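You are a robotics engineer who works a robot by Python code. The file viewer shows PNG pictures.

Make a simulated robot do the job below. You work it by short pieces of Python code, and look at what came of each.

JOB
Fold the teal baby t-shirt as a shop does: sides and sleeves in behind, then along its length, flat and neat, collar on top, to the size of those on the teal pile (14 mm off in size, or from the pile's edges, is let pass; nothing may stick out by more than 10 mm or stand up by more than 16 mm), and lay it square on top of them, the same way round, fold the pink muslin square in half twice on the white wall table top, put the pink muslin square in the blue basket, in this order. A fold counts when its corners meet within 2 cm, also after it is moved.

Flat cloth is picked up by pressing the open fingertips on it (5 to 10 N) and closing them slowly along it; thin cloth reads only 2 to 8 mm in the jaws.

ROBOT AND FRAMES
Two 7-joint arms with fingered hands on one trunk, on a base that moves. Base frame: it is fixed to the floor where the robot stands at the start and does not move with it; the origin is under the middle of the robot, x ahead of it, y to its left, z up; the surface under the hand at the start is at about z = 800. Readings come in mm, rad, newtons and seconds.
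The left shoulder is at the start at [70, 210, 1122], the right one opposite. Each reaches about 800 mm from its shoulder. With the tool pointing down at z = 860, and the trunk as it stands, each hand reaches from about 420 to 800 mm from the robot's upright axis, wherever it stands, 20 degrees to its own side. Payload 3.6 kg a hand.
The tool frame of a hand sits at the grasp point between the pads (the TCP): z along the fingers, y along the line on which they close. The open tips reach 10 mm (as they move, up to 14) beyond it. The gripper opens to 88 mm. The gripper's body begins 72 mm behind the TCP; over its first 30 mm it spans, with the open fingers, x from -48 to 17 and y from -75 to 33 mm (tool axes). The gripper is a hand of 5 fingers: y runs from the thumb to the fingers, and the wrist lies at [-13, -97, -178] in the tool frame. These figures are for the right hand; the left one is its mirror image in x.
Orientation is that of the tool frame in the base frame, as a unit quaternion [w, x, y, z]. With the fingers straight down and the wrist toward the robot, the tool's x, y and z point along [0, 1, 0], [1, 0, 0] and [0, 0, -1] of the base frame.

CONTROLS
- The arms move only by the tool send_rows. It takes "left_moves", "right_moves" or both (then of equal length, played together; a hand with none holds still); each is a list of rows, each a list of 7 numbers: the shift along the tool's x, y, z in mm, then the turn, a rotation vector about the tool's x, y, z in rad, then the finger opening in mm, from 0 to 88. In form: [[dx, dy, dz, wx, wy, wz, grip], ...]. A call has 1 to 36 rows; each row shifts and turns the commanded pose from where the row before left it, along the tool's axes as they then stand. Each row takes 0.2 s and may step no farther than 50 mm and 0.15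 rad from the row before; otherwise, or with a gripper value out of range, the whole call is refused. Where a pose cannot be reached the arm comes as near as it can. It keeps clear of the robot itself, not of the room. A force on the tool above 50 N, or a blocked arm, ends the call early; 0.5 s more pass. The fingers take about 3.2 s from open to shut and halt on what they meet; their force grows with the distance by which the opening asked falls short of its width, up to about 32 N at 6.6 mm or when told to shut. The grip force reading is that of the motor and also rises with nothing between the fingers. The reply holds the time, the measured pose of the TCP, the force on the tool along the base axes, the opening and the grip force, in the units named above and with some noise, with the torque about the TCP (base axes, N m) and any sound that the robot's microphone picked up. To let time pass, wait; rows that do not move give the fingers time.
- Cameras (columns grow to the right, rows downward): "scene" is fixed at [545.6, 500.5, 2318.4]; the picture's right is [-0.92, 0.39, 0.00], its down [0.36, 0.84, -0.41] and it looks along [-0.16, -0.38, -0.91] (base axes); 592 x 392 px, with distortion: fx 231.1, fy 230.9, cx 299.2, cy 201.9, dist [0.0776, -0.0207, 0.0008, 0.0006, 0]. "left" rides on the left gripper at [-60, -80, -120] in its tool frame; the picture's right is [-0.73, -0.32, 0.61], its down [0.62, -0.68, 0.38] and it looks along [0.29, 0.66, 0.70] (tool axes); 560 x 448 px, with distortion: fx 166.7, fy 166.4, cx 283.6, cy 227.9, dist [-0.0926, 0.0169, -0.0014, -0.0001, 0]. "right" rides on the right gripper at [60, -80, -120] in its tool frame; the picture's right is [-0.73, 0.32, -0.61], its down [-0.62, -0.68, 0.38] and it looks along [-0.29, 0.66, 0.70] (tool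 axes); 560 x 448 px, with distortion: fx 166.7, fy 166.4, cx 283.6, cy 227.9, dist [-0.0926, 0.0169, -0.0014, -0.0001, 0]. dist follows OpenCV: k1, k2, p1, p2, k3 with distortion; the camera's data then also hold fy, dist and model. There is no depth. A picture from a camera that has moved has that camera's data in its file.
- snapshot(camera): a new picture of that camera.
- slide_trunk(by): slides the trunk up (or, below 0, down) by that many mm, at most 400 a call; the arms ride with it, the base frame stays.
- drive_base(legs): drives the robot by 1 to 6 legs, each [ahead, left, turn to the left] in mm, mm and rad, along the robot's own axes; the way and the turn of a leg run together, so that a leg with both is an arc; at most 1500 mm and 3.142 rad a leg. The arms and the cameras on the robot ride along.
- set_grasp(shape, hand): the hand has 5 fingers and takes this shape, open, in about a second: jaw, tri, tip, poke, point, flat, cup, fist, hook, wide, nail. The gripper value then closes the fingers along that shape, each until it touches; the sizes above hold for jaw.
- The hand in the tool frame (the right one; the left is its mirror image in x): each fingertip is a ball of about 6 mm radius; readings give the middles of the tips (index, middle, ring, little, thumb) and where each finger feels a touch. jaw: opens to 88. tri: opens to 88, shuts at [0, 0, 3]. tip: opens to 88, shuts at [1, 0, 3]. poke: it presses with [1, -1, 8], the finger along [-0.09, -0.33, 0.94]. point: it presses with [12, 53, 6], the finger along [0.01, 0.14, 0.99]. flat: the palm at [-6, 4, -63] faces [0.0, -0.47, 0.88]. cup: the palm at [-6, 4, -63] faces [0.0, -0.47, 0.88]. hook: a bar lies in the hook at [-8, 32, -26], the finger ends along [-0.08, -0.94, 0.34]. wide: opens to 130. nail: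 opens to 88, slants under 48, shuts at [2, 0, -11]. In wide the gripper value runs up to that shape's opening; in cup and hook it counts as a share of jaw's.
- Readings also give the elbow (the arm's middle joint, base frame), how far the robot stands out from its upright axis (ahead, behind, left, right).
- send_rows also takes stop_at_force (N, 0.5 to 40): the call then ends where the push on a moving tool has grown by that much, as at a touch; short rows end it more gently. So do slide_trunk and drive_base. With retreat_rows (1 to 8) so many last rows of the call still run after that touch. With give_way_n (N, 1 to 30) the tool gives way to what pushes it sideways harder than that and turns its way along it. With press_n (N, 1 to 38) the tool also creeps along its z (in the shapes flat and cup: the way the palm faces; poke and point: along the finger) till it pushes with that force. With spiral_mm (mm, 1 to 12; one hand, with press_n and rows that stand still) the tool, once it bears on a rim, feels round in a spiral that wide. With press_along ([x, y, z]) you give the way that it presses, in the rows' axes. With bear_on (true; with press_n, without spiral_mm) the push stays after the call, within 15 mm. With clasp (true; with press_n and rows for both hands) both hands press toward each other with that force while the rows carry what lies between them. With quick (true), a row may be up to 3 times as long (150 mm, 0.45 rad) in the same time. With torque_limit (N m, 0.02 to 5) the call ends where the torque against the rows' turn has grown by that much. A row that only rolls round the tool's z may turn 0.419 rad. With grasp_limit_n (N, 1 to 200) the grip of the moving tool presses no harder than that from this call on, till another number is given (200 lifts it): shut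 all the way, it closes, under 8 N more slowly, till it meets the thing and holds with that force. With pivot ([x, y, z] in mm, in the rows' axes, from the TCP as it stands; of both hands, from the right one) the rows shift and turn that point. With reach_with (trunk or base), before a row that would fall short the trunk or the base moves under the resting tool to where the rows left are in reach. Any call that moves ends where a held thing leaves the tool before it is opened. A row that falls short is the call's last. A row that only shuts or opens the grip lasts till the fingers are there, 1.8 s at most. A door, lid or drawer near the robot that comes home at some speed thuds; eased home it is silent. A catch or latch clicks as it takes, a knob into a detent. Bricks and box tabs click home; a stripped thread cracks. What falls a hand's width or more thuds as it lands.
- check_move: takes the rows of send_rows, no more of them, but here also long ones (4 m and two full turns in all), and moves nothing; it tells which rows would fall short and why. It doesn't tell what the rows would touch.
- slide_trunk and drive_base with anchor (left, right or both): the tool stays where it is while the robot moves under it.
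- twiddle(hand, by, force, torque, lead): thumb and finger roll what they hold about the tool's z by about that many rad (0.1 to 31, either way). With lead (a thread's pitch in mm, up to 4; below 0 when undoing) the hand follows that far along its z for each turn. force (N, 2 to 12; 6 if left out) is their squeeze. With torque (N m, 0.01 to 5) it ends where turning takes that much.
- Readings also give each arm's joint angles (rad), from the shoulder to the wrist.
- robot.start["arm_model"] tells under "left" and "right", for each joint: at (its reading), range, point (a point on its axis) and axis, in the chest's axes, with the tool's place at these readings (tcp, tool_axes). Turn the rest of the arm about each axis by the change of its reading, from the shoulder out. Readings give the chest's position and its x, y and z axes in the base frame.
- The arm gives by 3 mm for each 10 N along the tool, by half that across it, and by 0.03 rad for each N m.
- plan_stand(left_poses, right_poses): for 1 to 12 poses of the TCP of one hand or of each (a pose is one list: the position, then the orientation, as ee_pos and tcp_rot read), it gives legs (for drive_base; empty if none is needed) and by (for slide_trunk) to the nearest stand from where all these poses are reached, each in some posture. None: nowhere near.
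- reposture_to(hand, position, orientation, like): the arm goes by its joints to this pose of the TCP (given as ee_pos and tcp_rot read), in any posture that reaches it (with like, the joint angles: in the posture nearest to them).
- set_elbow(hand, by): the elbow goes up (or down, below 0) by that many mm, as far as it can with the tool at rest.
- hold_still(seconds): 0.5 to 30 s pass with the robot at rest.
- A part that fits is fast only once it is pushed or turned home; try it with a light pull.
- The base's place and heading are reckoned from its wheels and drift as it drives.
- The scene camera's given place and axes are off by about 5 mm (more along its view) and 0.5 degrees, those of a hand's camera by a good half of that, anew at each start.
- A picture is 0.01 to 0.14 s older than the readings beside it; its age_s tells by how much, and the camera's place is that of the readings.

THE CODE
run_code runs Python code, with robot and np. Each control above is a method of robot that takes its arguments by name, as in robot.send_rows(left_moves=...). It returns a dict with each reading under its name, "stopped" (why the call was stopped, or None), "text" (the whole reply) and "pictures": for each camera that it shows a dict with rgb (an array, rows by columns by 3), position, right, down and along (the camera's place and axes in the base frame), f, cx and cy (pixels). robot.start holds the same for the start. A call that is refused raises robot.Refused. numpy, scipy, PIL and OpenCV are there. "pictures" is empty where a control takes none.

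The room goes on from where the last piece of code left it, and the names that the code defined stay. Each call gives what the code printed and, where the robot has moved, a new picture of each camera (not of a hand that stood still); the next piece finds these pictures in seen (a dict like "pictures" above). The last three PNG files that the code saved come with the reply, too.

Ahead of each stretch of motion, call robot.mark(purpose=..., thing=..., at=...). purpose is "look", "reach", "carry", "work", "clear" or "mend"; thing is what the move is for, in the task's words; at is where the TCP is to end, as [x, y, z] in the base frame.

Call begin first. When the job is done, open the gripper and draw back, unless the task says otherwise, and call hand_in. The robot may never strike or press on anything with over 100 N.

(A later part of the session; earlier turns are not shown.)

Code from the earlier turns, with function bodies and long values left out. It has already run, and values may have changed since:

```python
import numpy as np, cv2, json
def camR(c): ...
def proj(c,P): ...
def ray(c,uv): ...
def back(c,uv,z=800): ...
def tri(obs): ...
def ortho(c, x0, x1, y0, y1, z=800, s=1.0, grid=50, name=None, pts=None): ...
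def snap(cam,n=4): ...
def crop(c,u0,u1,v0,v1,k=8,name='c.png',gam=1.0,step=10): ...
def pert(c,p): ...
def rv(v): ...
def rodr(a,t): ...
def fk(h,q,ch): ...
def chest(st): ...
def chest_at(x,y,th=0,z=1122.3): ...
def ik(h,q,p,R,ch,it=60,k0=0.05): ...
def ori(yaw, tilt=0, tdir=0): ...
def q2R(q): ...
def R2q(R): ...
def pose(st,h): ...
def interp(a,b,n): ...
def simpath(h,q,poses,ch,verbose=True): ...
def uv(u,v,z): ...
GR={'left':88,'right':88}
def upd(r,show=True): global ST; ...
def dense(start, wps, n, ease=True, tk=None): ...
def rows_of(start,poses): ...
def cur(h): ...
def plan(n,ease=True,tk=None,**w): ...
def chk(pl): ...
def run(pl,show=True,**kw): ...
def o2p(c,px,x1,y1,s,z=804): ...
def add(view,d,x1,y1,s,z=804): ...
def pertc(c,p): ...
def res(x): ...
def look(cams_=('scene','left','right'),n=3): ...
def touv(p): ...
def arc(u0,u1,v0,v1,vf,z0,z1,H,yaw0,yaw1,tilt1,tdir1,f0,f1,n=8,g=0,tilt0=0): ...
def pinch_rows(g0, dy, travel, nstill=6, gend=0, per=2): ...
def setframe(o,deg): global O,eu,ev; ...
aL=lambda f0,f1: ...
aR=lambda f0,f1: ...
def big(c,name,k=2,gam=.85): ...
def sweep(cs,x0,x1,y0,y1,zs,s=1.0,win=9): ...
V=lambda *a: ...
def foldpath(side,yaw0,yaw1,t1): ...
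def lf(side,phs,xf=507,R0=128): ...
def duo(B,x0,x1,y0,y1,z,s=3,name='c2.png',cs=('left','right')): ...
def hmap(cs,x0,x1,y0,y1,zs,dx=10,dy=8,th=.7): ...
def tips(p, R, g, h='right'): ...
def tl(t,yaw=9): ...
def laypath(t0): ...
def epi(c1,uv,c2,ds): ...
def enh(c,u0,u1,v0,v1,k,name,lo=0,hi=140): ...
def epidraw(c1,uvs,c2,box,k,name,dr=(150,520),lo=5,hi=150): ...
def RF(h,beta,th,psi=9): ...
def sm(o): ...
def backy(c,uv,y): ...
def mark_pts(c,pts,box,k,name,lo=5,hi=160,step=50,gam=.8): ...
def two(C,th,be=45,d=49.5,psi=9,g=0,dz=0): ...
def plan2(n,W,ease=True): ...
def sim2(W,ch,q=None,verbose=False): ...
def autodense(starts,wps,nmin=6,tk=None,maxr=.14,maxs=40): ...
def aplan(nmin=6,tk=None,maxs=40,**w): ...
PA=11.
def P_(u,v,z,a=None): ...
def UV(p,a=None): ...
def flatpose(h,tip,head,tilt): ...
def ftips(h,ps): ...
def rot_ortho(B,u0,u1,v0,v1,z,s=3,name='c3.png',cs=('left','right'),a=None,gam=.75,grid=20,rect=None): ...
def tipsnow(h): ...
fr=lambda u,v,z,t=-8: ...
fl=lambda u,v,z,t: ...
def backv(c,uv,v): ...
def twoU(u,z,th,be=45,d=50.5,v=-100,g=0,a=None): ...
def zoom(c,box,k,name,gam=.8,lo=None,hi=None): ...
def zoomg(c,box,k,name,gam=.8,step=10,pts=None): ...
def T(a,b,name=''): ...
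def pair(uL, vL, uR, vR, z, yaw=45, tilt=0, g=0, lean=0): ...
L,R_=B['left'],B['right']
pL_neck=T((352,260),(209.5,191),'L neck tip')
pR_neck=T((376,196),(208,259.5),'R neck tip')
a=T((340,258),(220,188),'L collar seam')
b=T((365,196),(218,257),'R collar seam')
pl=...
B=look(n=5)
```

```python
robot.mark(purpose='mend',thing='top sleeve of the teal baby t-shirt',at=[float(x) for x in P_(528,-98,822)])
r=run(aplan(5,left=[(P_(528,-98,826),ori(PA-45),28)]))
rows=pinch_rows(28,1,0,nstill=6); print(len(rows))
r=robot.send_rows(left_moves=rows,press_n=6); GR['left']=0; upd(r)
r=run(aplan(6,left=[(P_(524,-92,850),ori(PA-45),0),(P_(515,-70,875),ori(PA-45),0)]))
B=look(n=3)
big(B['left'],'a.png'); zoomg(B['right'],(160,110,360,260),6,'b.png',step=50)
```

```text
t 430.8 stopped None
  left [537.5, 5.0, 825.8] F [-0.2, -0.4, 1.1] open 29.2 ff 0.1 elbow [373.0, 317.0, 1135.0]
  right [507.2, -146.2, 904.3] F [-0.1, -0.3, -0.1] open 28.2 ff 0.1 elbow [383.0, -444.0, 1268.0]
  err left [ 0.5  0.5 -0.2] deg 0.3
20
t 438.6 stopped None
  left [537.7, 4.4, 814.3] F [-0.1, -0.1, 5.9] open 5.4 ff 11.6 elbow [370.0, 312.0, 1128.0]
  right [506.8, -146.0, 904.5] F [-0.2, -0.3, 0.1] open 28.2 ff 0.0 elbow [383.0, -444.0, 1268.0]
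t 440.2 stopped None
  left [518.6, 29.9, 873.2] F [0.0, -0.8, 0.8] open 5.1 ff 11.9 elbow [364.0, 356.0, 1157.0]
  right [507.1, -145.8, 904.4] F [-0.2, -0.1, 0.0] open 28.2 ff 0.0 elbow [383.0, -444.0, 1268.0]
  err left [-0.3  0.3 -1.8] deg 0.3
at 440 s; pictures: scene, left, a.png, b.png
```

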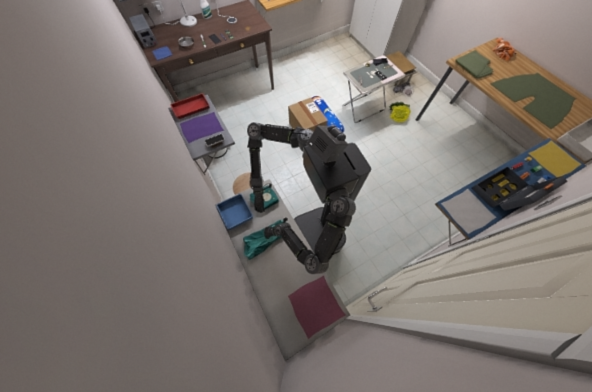

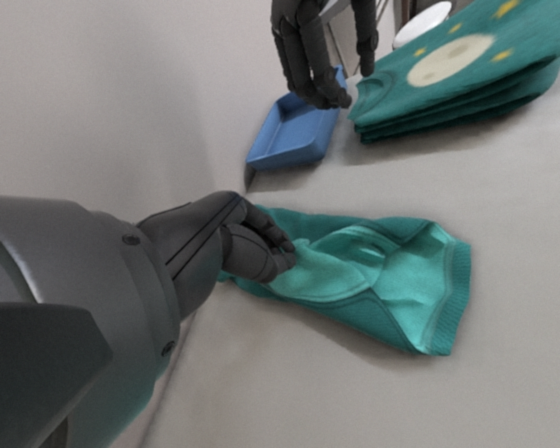

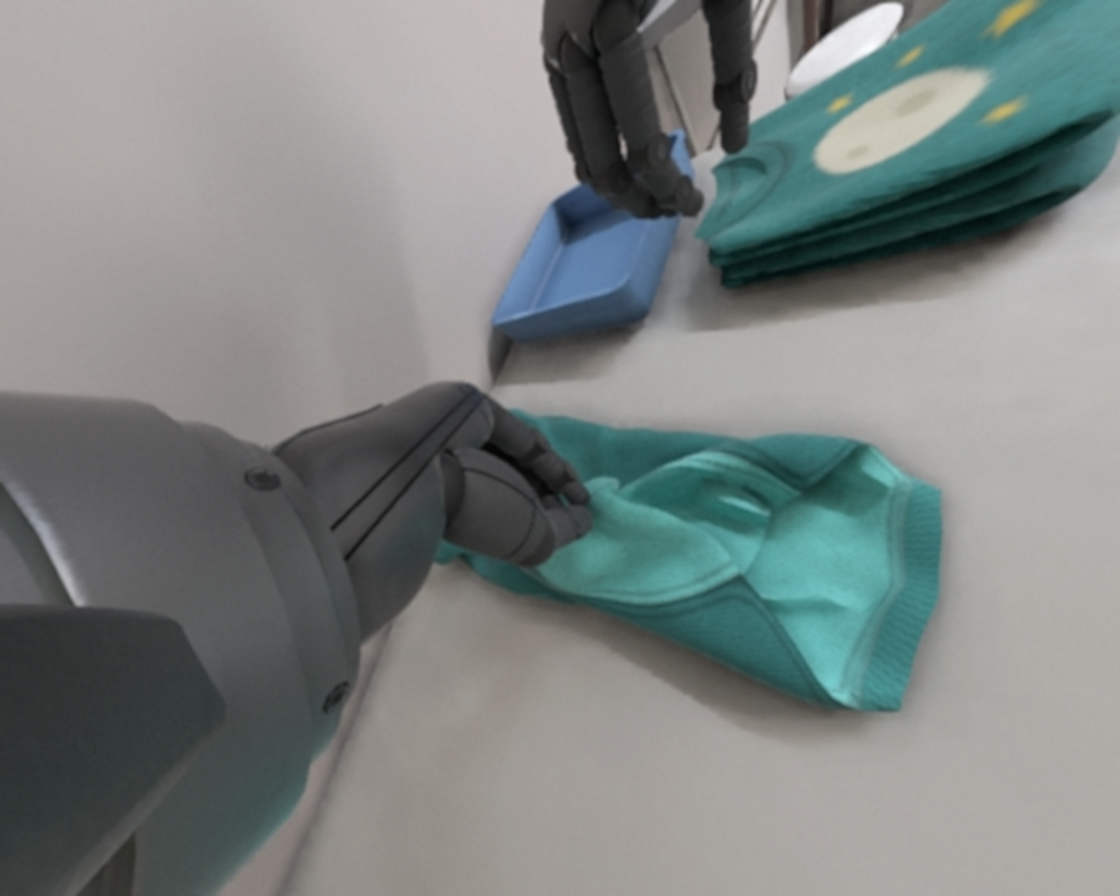

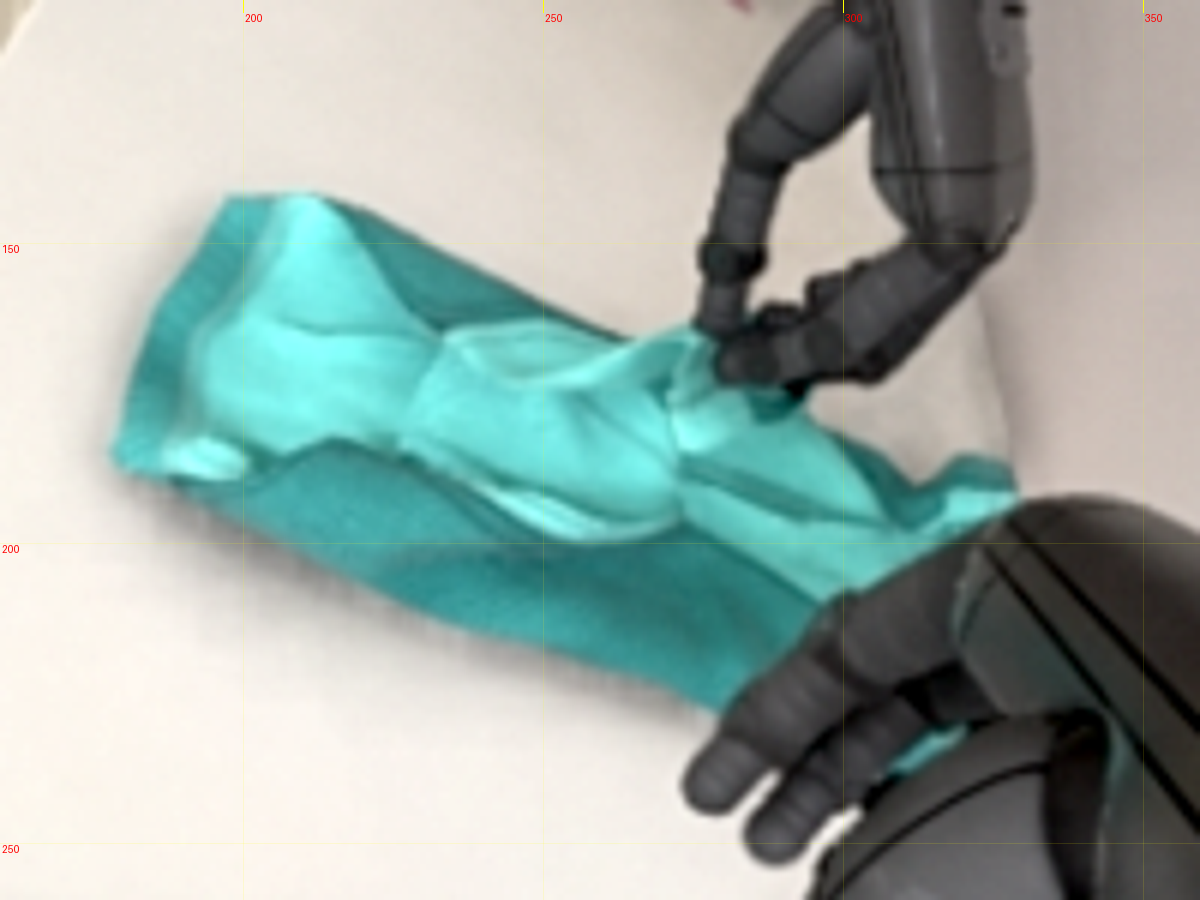

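```python
pl=aplan(14,left=[(P_(495,-10,898),ori(PA-58),0),(P_(472,55,885),ori(PA-72),0),(P_(462,95,850),ori(PA-80),0)],right=[(P_(480,-215,905),ori(PA+57),28),(P_(500,-160,900),ori(PA+50),28),(P_(515,-115,890),ori(PA+45),28)],tk=[0,1,2,3])
chk(pl)
robot.mark(purpose='mend',thing='top sleeve of the teal baby t-shirt',at=[float(x) for x in P_(462,95,850)])
r=run(pl)
B=look(n=4)
big(B['left'],'a.png'); big(B['right'],'b.png')
rot_ortho(B,360,700,-190,80,812,s=2.2,name='c3.png')
```

```text
left_moves max step 27.6 rot 0.090
right_moves max step 24.0 rot 0.045
every row is in reach
left fingertips at the last pose, as now bent (base frame): [[434.0, 173.0, 847.0], [446.0, 180.0, 848.0], [458.0, 187.0, 849.0], [471.0, 190.0, 860.0], [434.0, 184.0, 850.0]]
right fingertips at the last pose, as now bent (base frame): [[534.0, 5.0, 887.0], [546.0, -3.0, 887.0], [558.0, -11.0, 890.0], [570.0, -16.0, 900.0], [516.0, -31.0, 888.0]]
t 444.4 stopped None
  left [435.9, 182.4, 849.6] F [0.0, 0.0, 1.2] open 5.1 ff 12.2 elbow [328.0, 441.0, 1256.0]
  right [527.5, -14.4, 889.7] F [0.0, 0.0, -0.6] open 28.2 ff 0.1 elbow [403.0, -363.0, 1175.0]
  err left [ 0.5  1.  -0.4] deg 0.2
  err right [ 0.   0.2 -0.3] deg 0.5
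at 445 s; pictures: scene, right, left, a.png, b.png, c3.png
```

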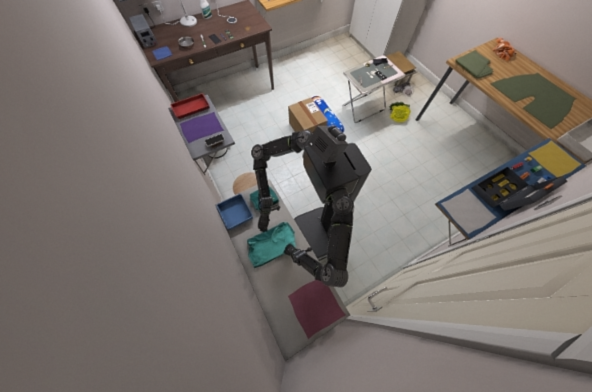

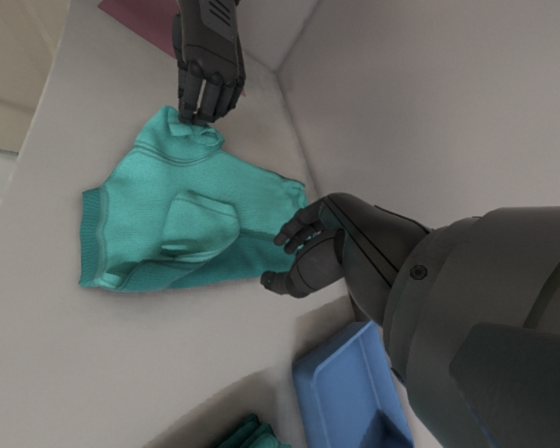

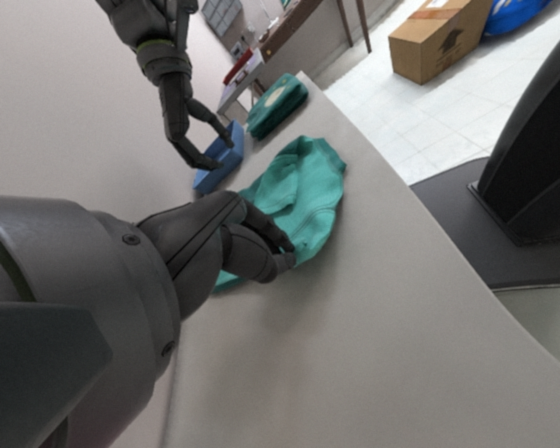

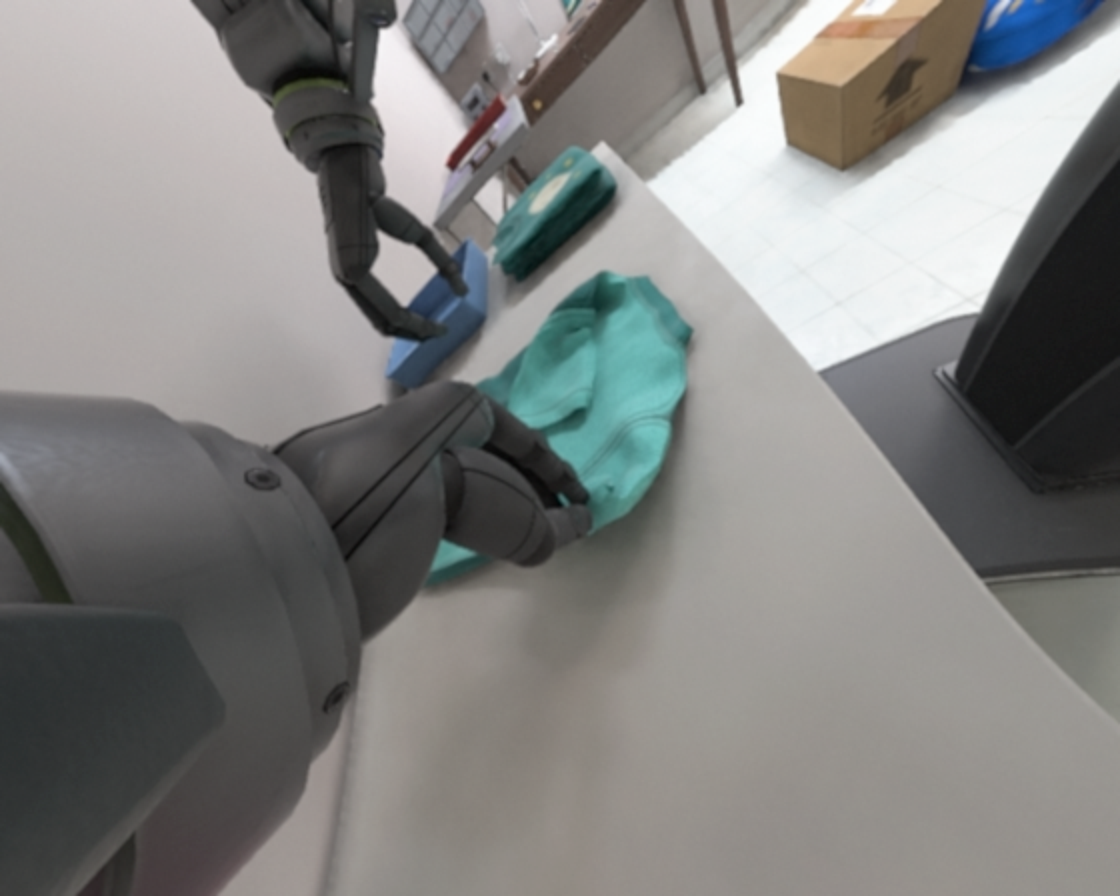

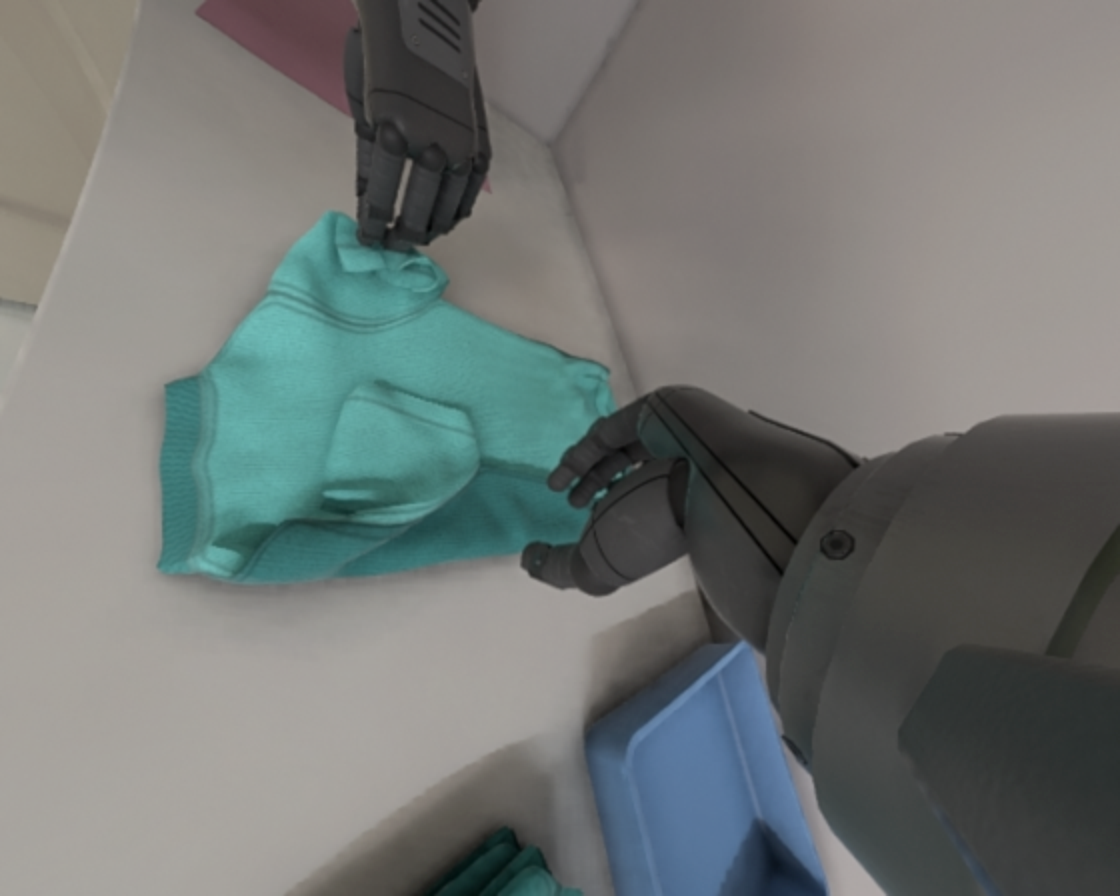

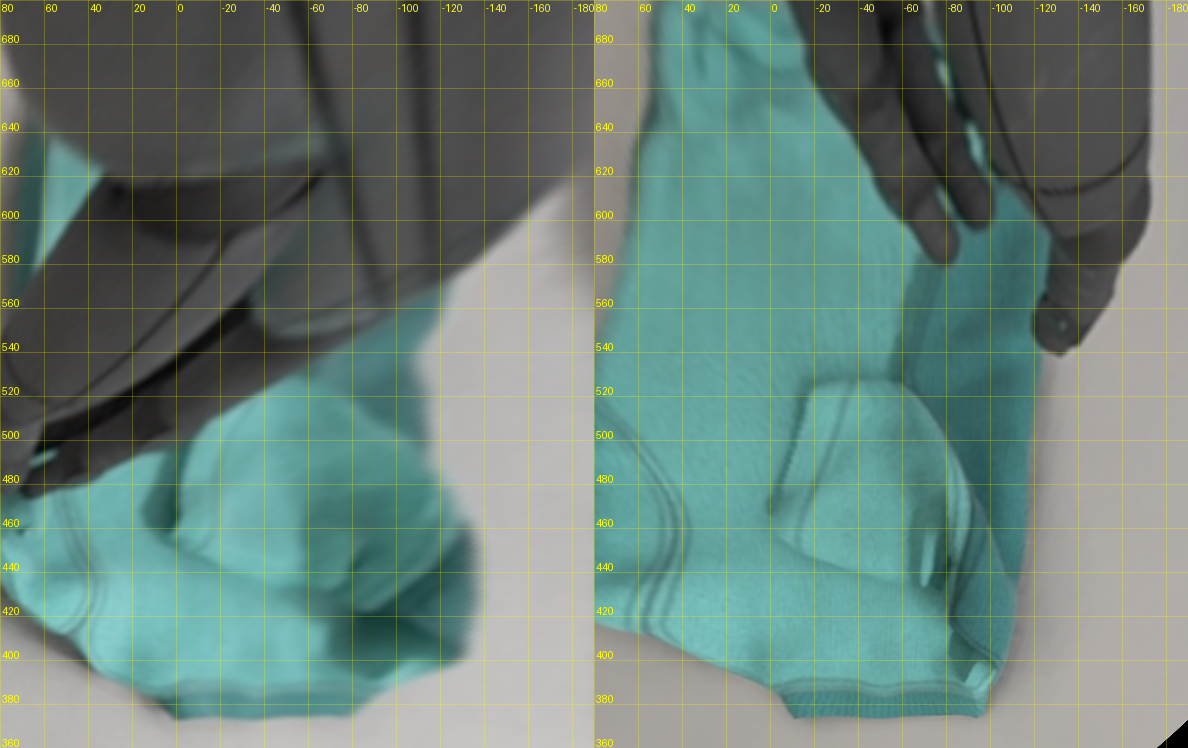

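```python
pl=aplan(7,right=[(P_(475,-55,865),ori(PA+68),28),(P_(462,-36,822),ori(PA+75),28)]); chk(pl)
robot.mark(purpose='mend',thing='second sleeve of the teal baby t-shirt',at=[float(x) for x in P_(462,-36,818)])
r=run(pl)
rows=pinch_rows(28,1,0,nstill=6)
r=robot.send_rows(right_moves=rows,press_n=6); GR['right']=0; upd(r)
r=run(aplan(6,right=[(P_(460,-42,845),ori(PA+75),0),(P_(458,-65,875),ori(PA+76),0)]))
B=look(n=3)
big(B['left'],'a.png'); big(B['right'],'b.png')
```

```text
right_moves max step 23.5 rot 0.125
every row is in reach
right fingertips at the last pose, as now bent (base frame): [[457.0, 73.0, 819.0], [471.0, 72.0, 819.0], [484.0, 71.0, 822.0], [498.0, 73.0, 832.0], [459.0, 32.0, 820.0]]
t 446.8 stopped None
  left [435.9, 182.7, 849.6] F [-0.1, 0.0, 0.8] open 5.1 ff 12.4 elbow [328.0, 441.0, 1256.0]
  right [460.4, 52.6, 822.7] F [0.4, 0.0, -0.3] open 28.2 ff 0.1 elbow [432.0, -280.0, 1175.0]
  err right [ 0.  -0.2  0.7] deg 0.3
t 452.2 stopped None
  left [435.7, 182.6, 849.7] F [-0.1, -0.4, 1.1] open 5.1 ff 11.9 elbow [328.0, 441.0, 1256.0]
  right [460.4, 53.5, 812.4] F [-0.3, 1.3, 8.4] open 7.1 ff 12.2 elbow [429.9, -274.0, 1171.0]
t 453.9 stopped None
  left [435.9, 182.5, 849.7] F [-0.1, -0.6, 1.0] open 5.1 ff 12.3 elbow [328.0, 441.0, 1256.0]
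  right [461.8, 23.1, 872.7] F [0.1, 0.5, -0.2] open 5.1 ff 12.0 elbow [439.0, -320.0, 1210.0]
  err right [-0.2 -0.5 -2.3] deg 0.5
at 454 s; pictures: scene, right, a.png, b.png
```

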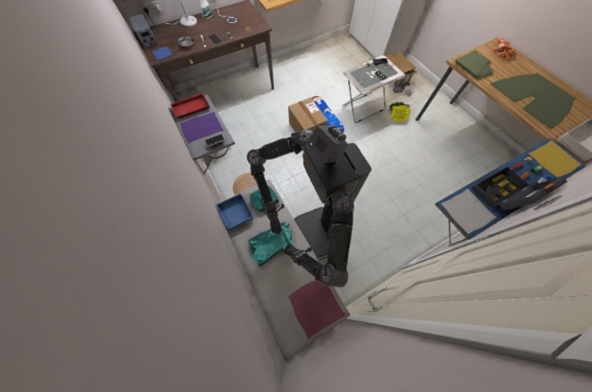

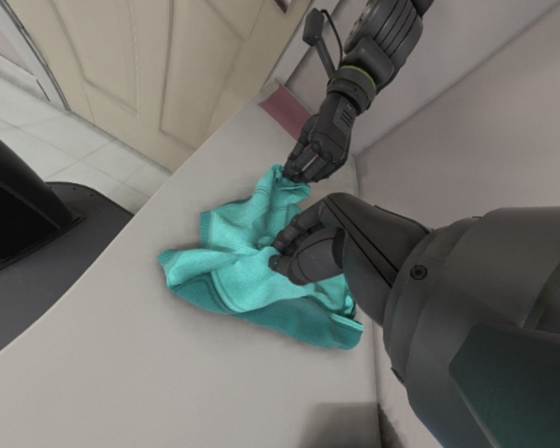

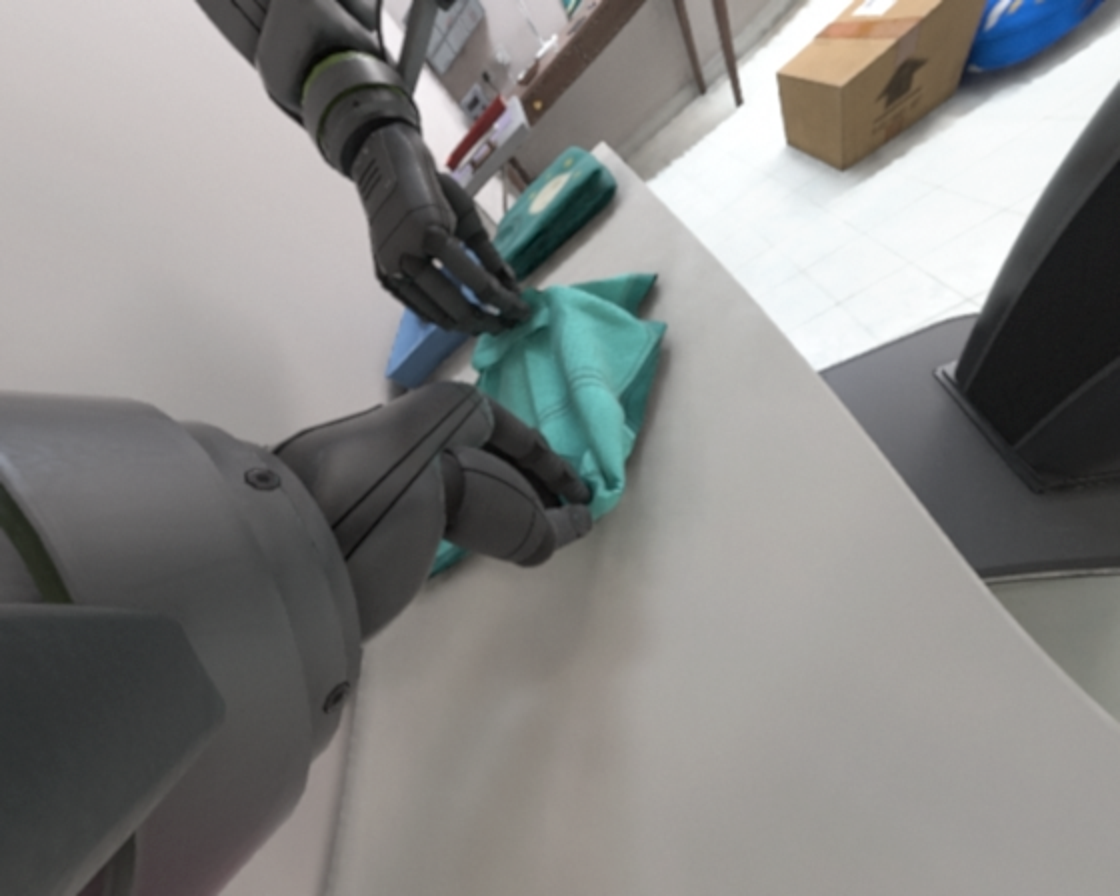

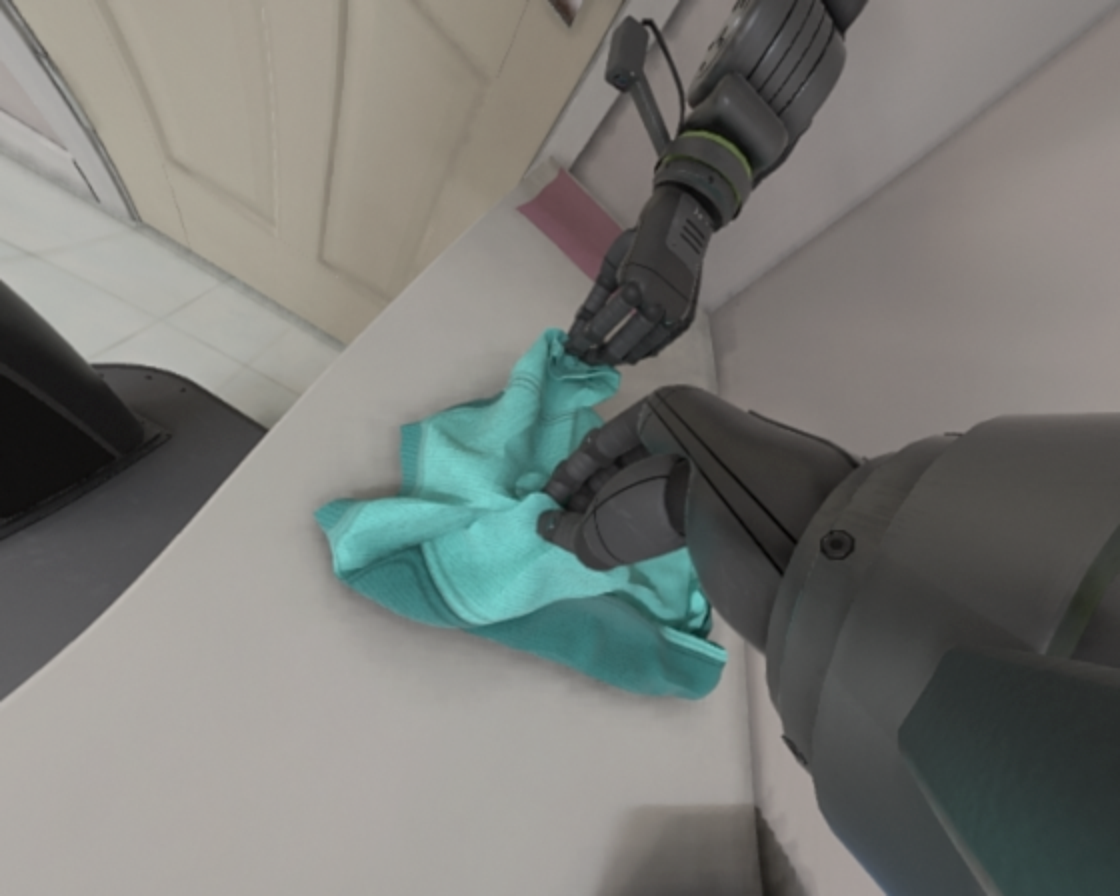

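```python
robot.mark(purpose='mend',thing='second sleeve of the teal baby t-shirt',at=[float(x) for x in P_(458,-100,878)])
p,R,g=cur('right')
rows=[[0,0,0,0,0,0,0]]*3+rows_of(cur('right'),dense(cur('right'),[(P_(458,-95,877),R,0)],8))
r=robot.send_rows(right_moves=rows,grasp_limit_n=2.5); upd(r)
B=look(n=3)
big(B['left'],'a.png'); big(B['right'],'b.png')
```

```text
t 456.7 stopped None
  left [435.9, 182.5, 849.6] F [0.0, -0.2, 1.2] open 4.8 ff 12.1 elbow [328.0, 441.0, 1256.0]
  right [468.1, -6.5, 877.3] F [-0.5, 0.7, 0.4] open 4.1 ff 2.4 elbow [437.0, -341.0, 1224.0]
at 457 s; pictures: scene, right, a.png, b.png
```

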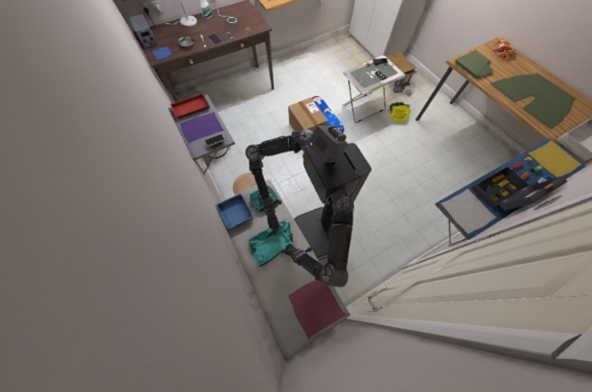

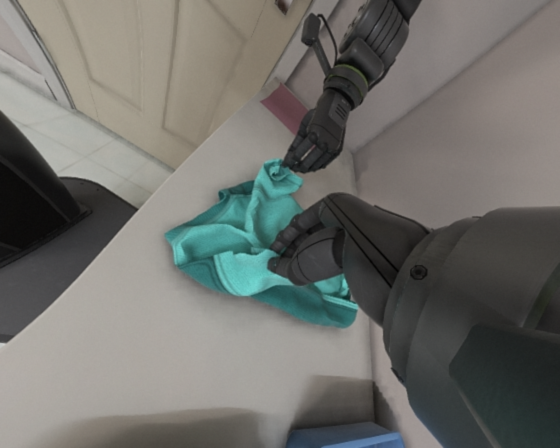

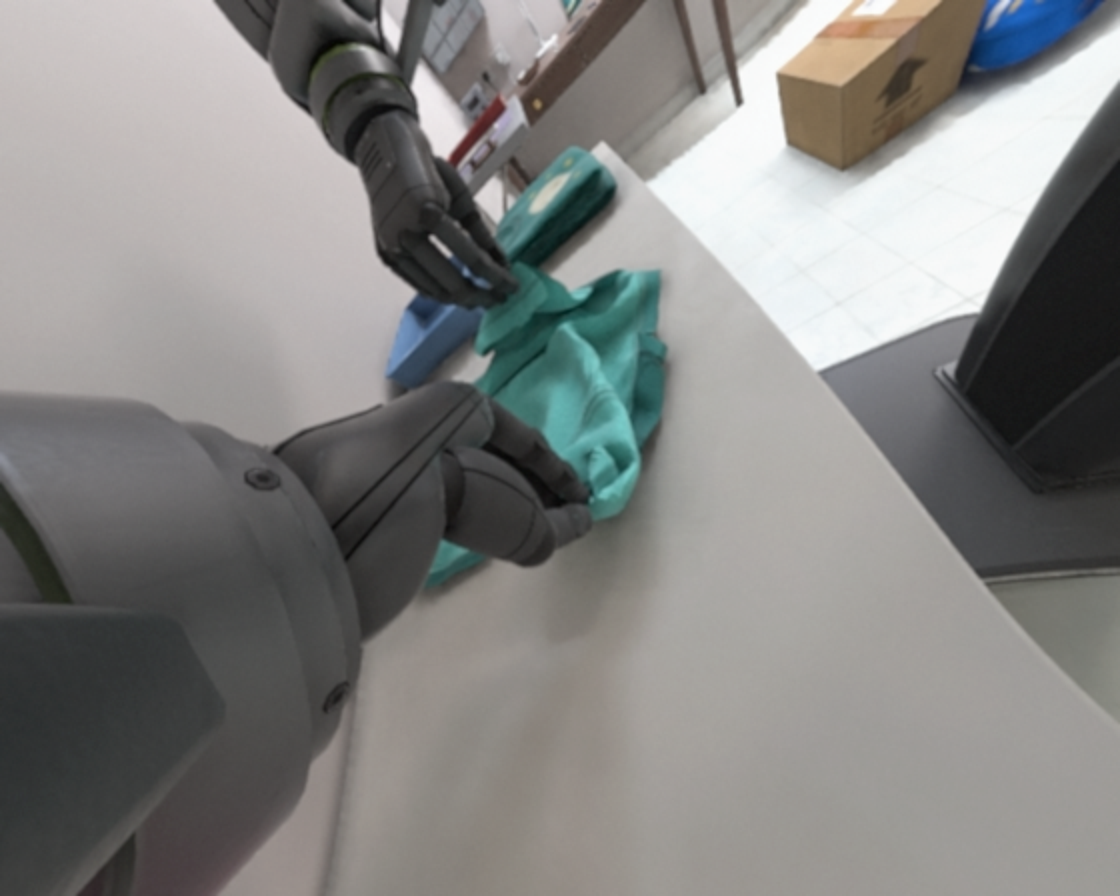

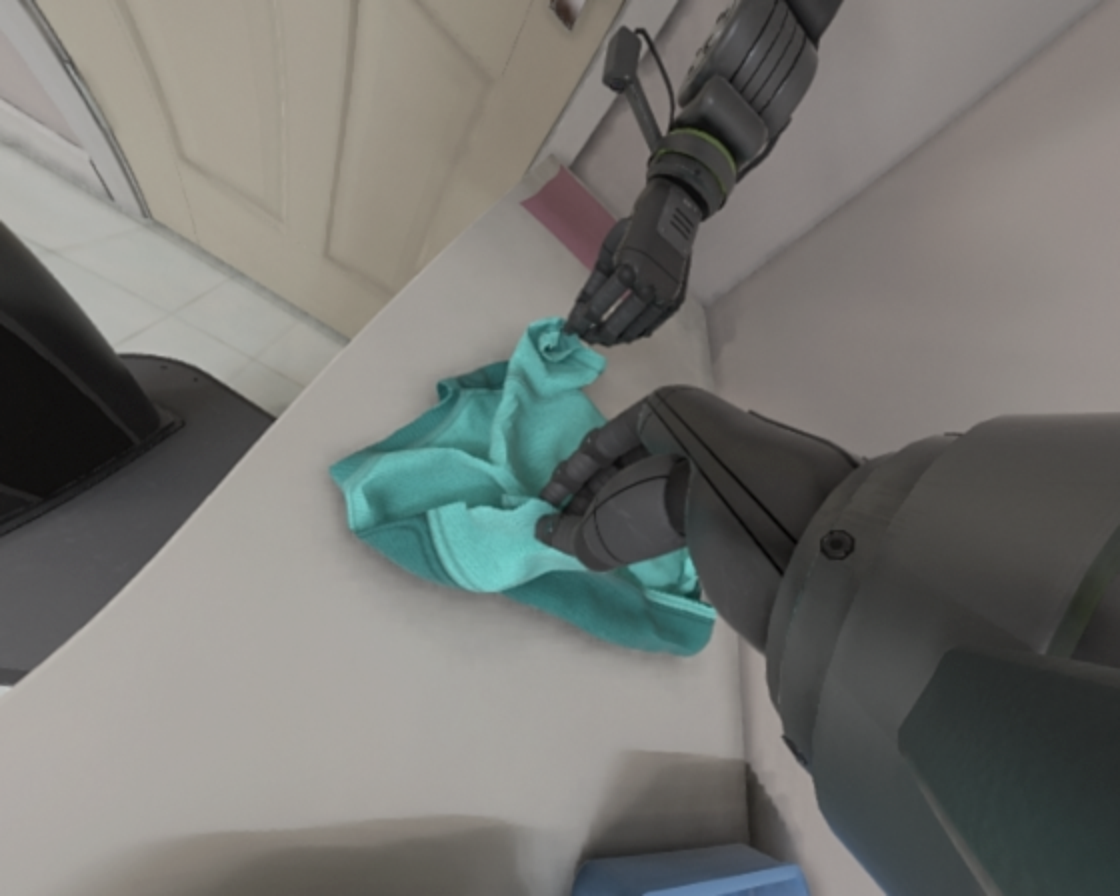

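```python
pl=aplan(12,left=[(P_(462,105,890),ori(PA-80),0),(P_(470,118,940),ori(PA-80),0)],right=[(P_(460,-135,905),ori(PA+78),0),(P_(470,-172,940),ori(PA+80),0)]); chk(pl)
robot.mark(purpose='mend',thing='teal baby t-shirt',at=[float(x) for x in P_(470,-172,940)])
r=run(pl,grasp_limit_n=12)
B=look(n=3)
big(B['left'],'a.png'); big(B['right'],'b.png')
```

```text
left_moves max step 13.4 rot 0.001
right_moves max step 14.2 rot 0.012
every row is in reach
left fingertips at the last pose, as now bent (base frame): [[438.0, 195.0, 937.0], [448.0, 204.0, 939.0], [461.0, 210.0, 939.0], [474.0, 213.0, 950.0], [437.0, 206.0, 940.0]]
right fingertips at the last pose, as now bent (base frame): [[488.0, -71.0, 937.0], [503.0, -71.0, 937.0], [517.0, -76.0, 940.0], [529.0, -73.0, 951.0], [494.0, -85.0, 938.0]]
t 460.2 stopped None
  left [438.1, 205.5, 939.7] F [0.0, -0.9, 0.3] open 4.8 ff 12.1 elbow [279.0, 474.0, 1311.9]
  right [494.1, -78.8, 940.5] F [-0.2, 0.6, 0.2] open 2.7 ff 12.2 elbow [417.0, -405.0, 1278.0]
  err left [-0.7 -0.  -0.3] deg 0.5
  err right [-0.1  0.4  0.5] deg 0.3
at 461 s; pictures: scene, right, left, a.png, b.png
```

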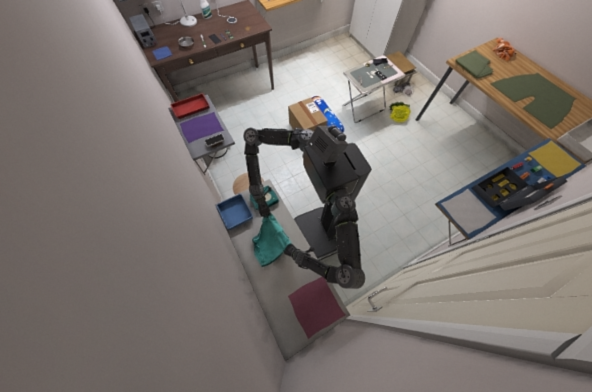

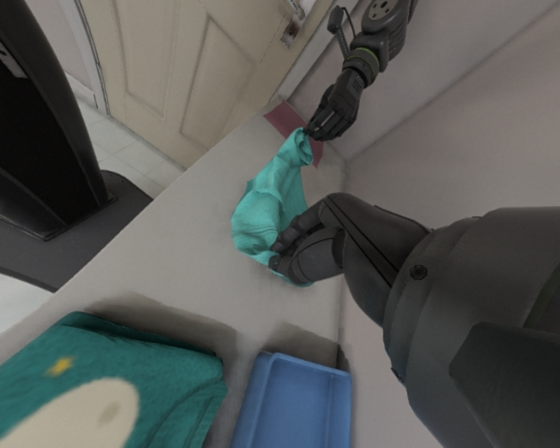

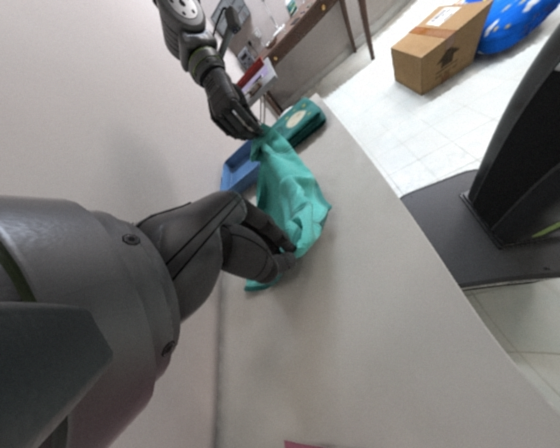

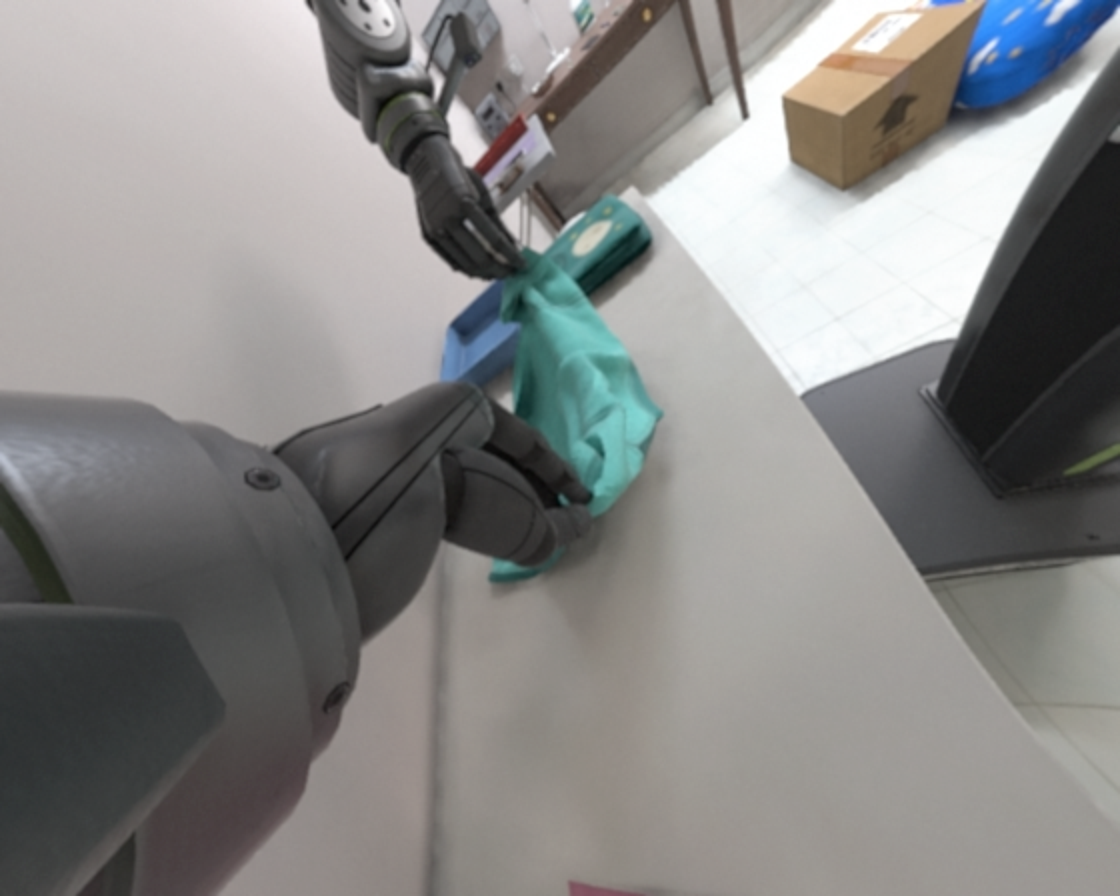

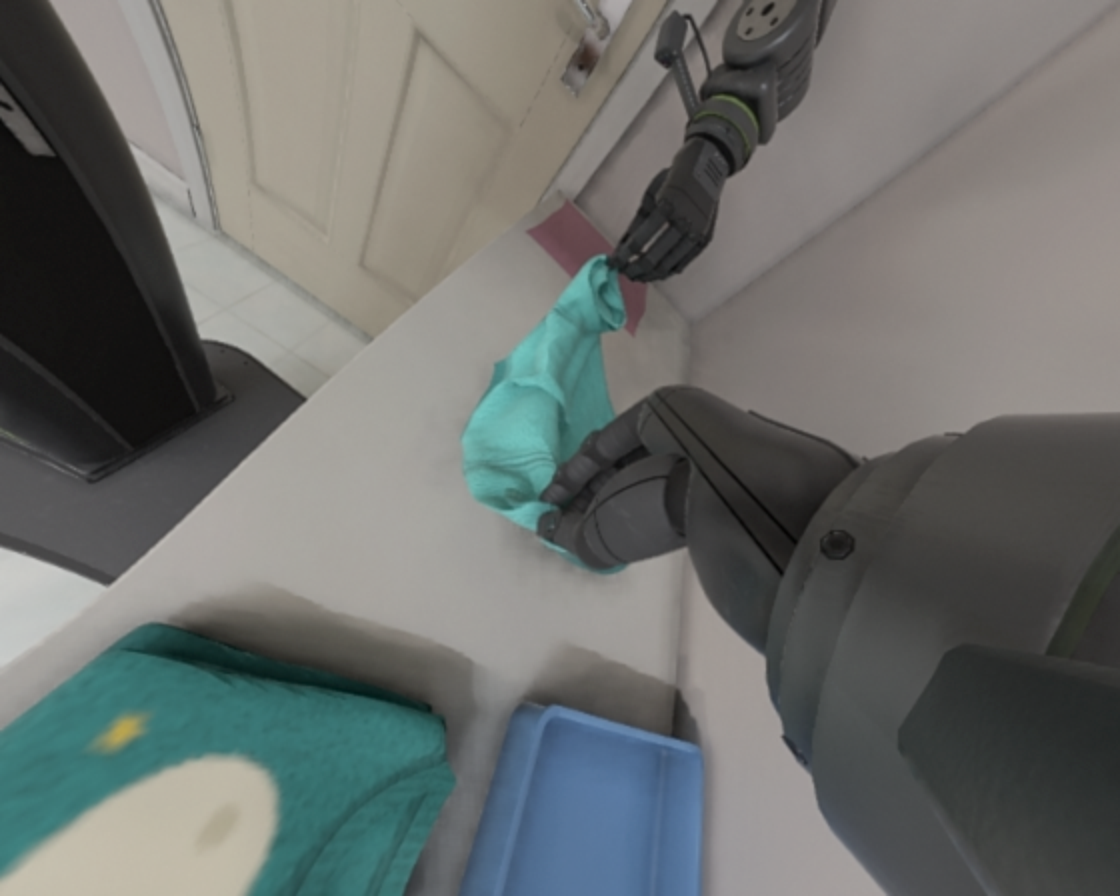

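```python
pl=aplan(12,left=[(P_(540,132,1040),ori(PA-75),0)],right=[(P_(540,-193,1040),ori(PA+75),0)]); chk(pl)
r=run(pl)
B=look(n=3)
big(B['left'],'a.png'); big(B['right'],'b.png'); zoomg(B['scene'],(215,190,315,285),10,'c.png',step=50)
```

```text
left_moves max step 17.7 rot 0.011
right_moves max step 17.7 rot 0.013
every row is in reach
left fingertips at the last pose, as now bent (base frame): [[505.0, 221.0, 1038.0], [515.0, 232.0, 1040.0], [527.0, 239.0, 1040.0], [540.0, 242.0, 1051.0], [503.0, 233.0, 1041.0]]
right fingertips at the last pose, as now bent (base frame): [[562.0, -78.0, 1037.0], [576.0, -80.0, 1037.0], [590.0, -86.0, 1039.0], [602.0, -84.0, 1050.0], [566.0, -90.0, 1039.0]]
t 463.5 stopped None
  left [505.3, 231.8, 1040.9] F [-0.2, -0.2, 0.3] open 4.8 ff 12.1 elbow [246.0, 485.0, 1317.0]
  right [566.5, -86.0, 1040.0] F [-0.7, 0.4, 0.1] open 2.7 ff 11.9 elbow [415.0, -413.0, 1317.0]
  err left [ 0.4 -0.8  0.9] deg 0.5
  err right [-0.4  0.4  0. ] deg 0.3
at 464 s; pictures: scene, right, left, a.png, b.png, c.png
```

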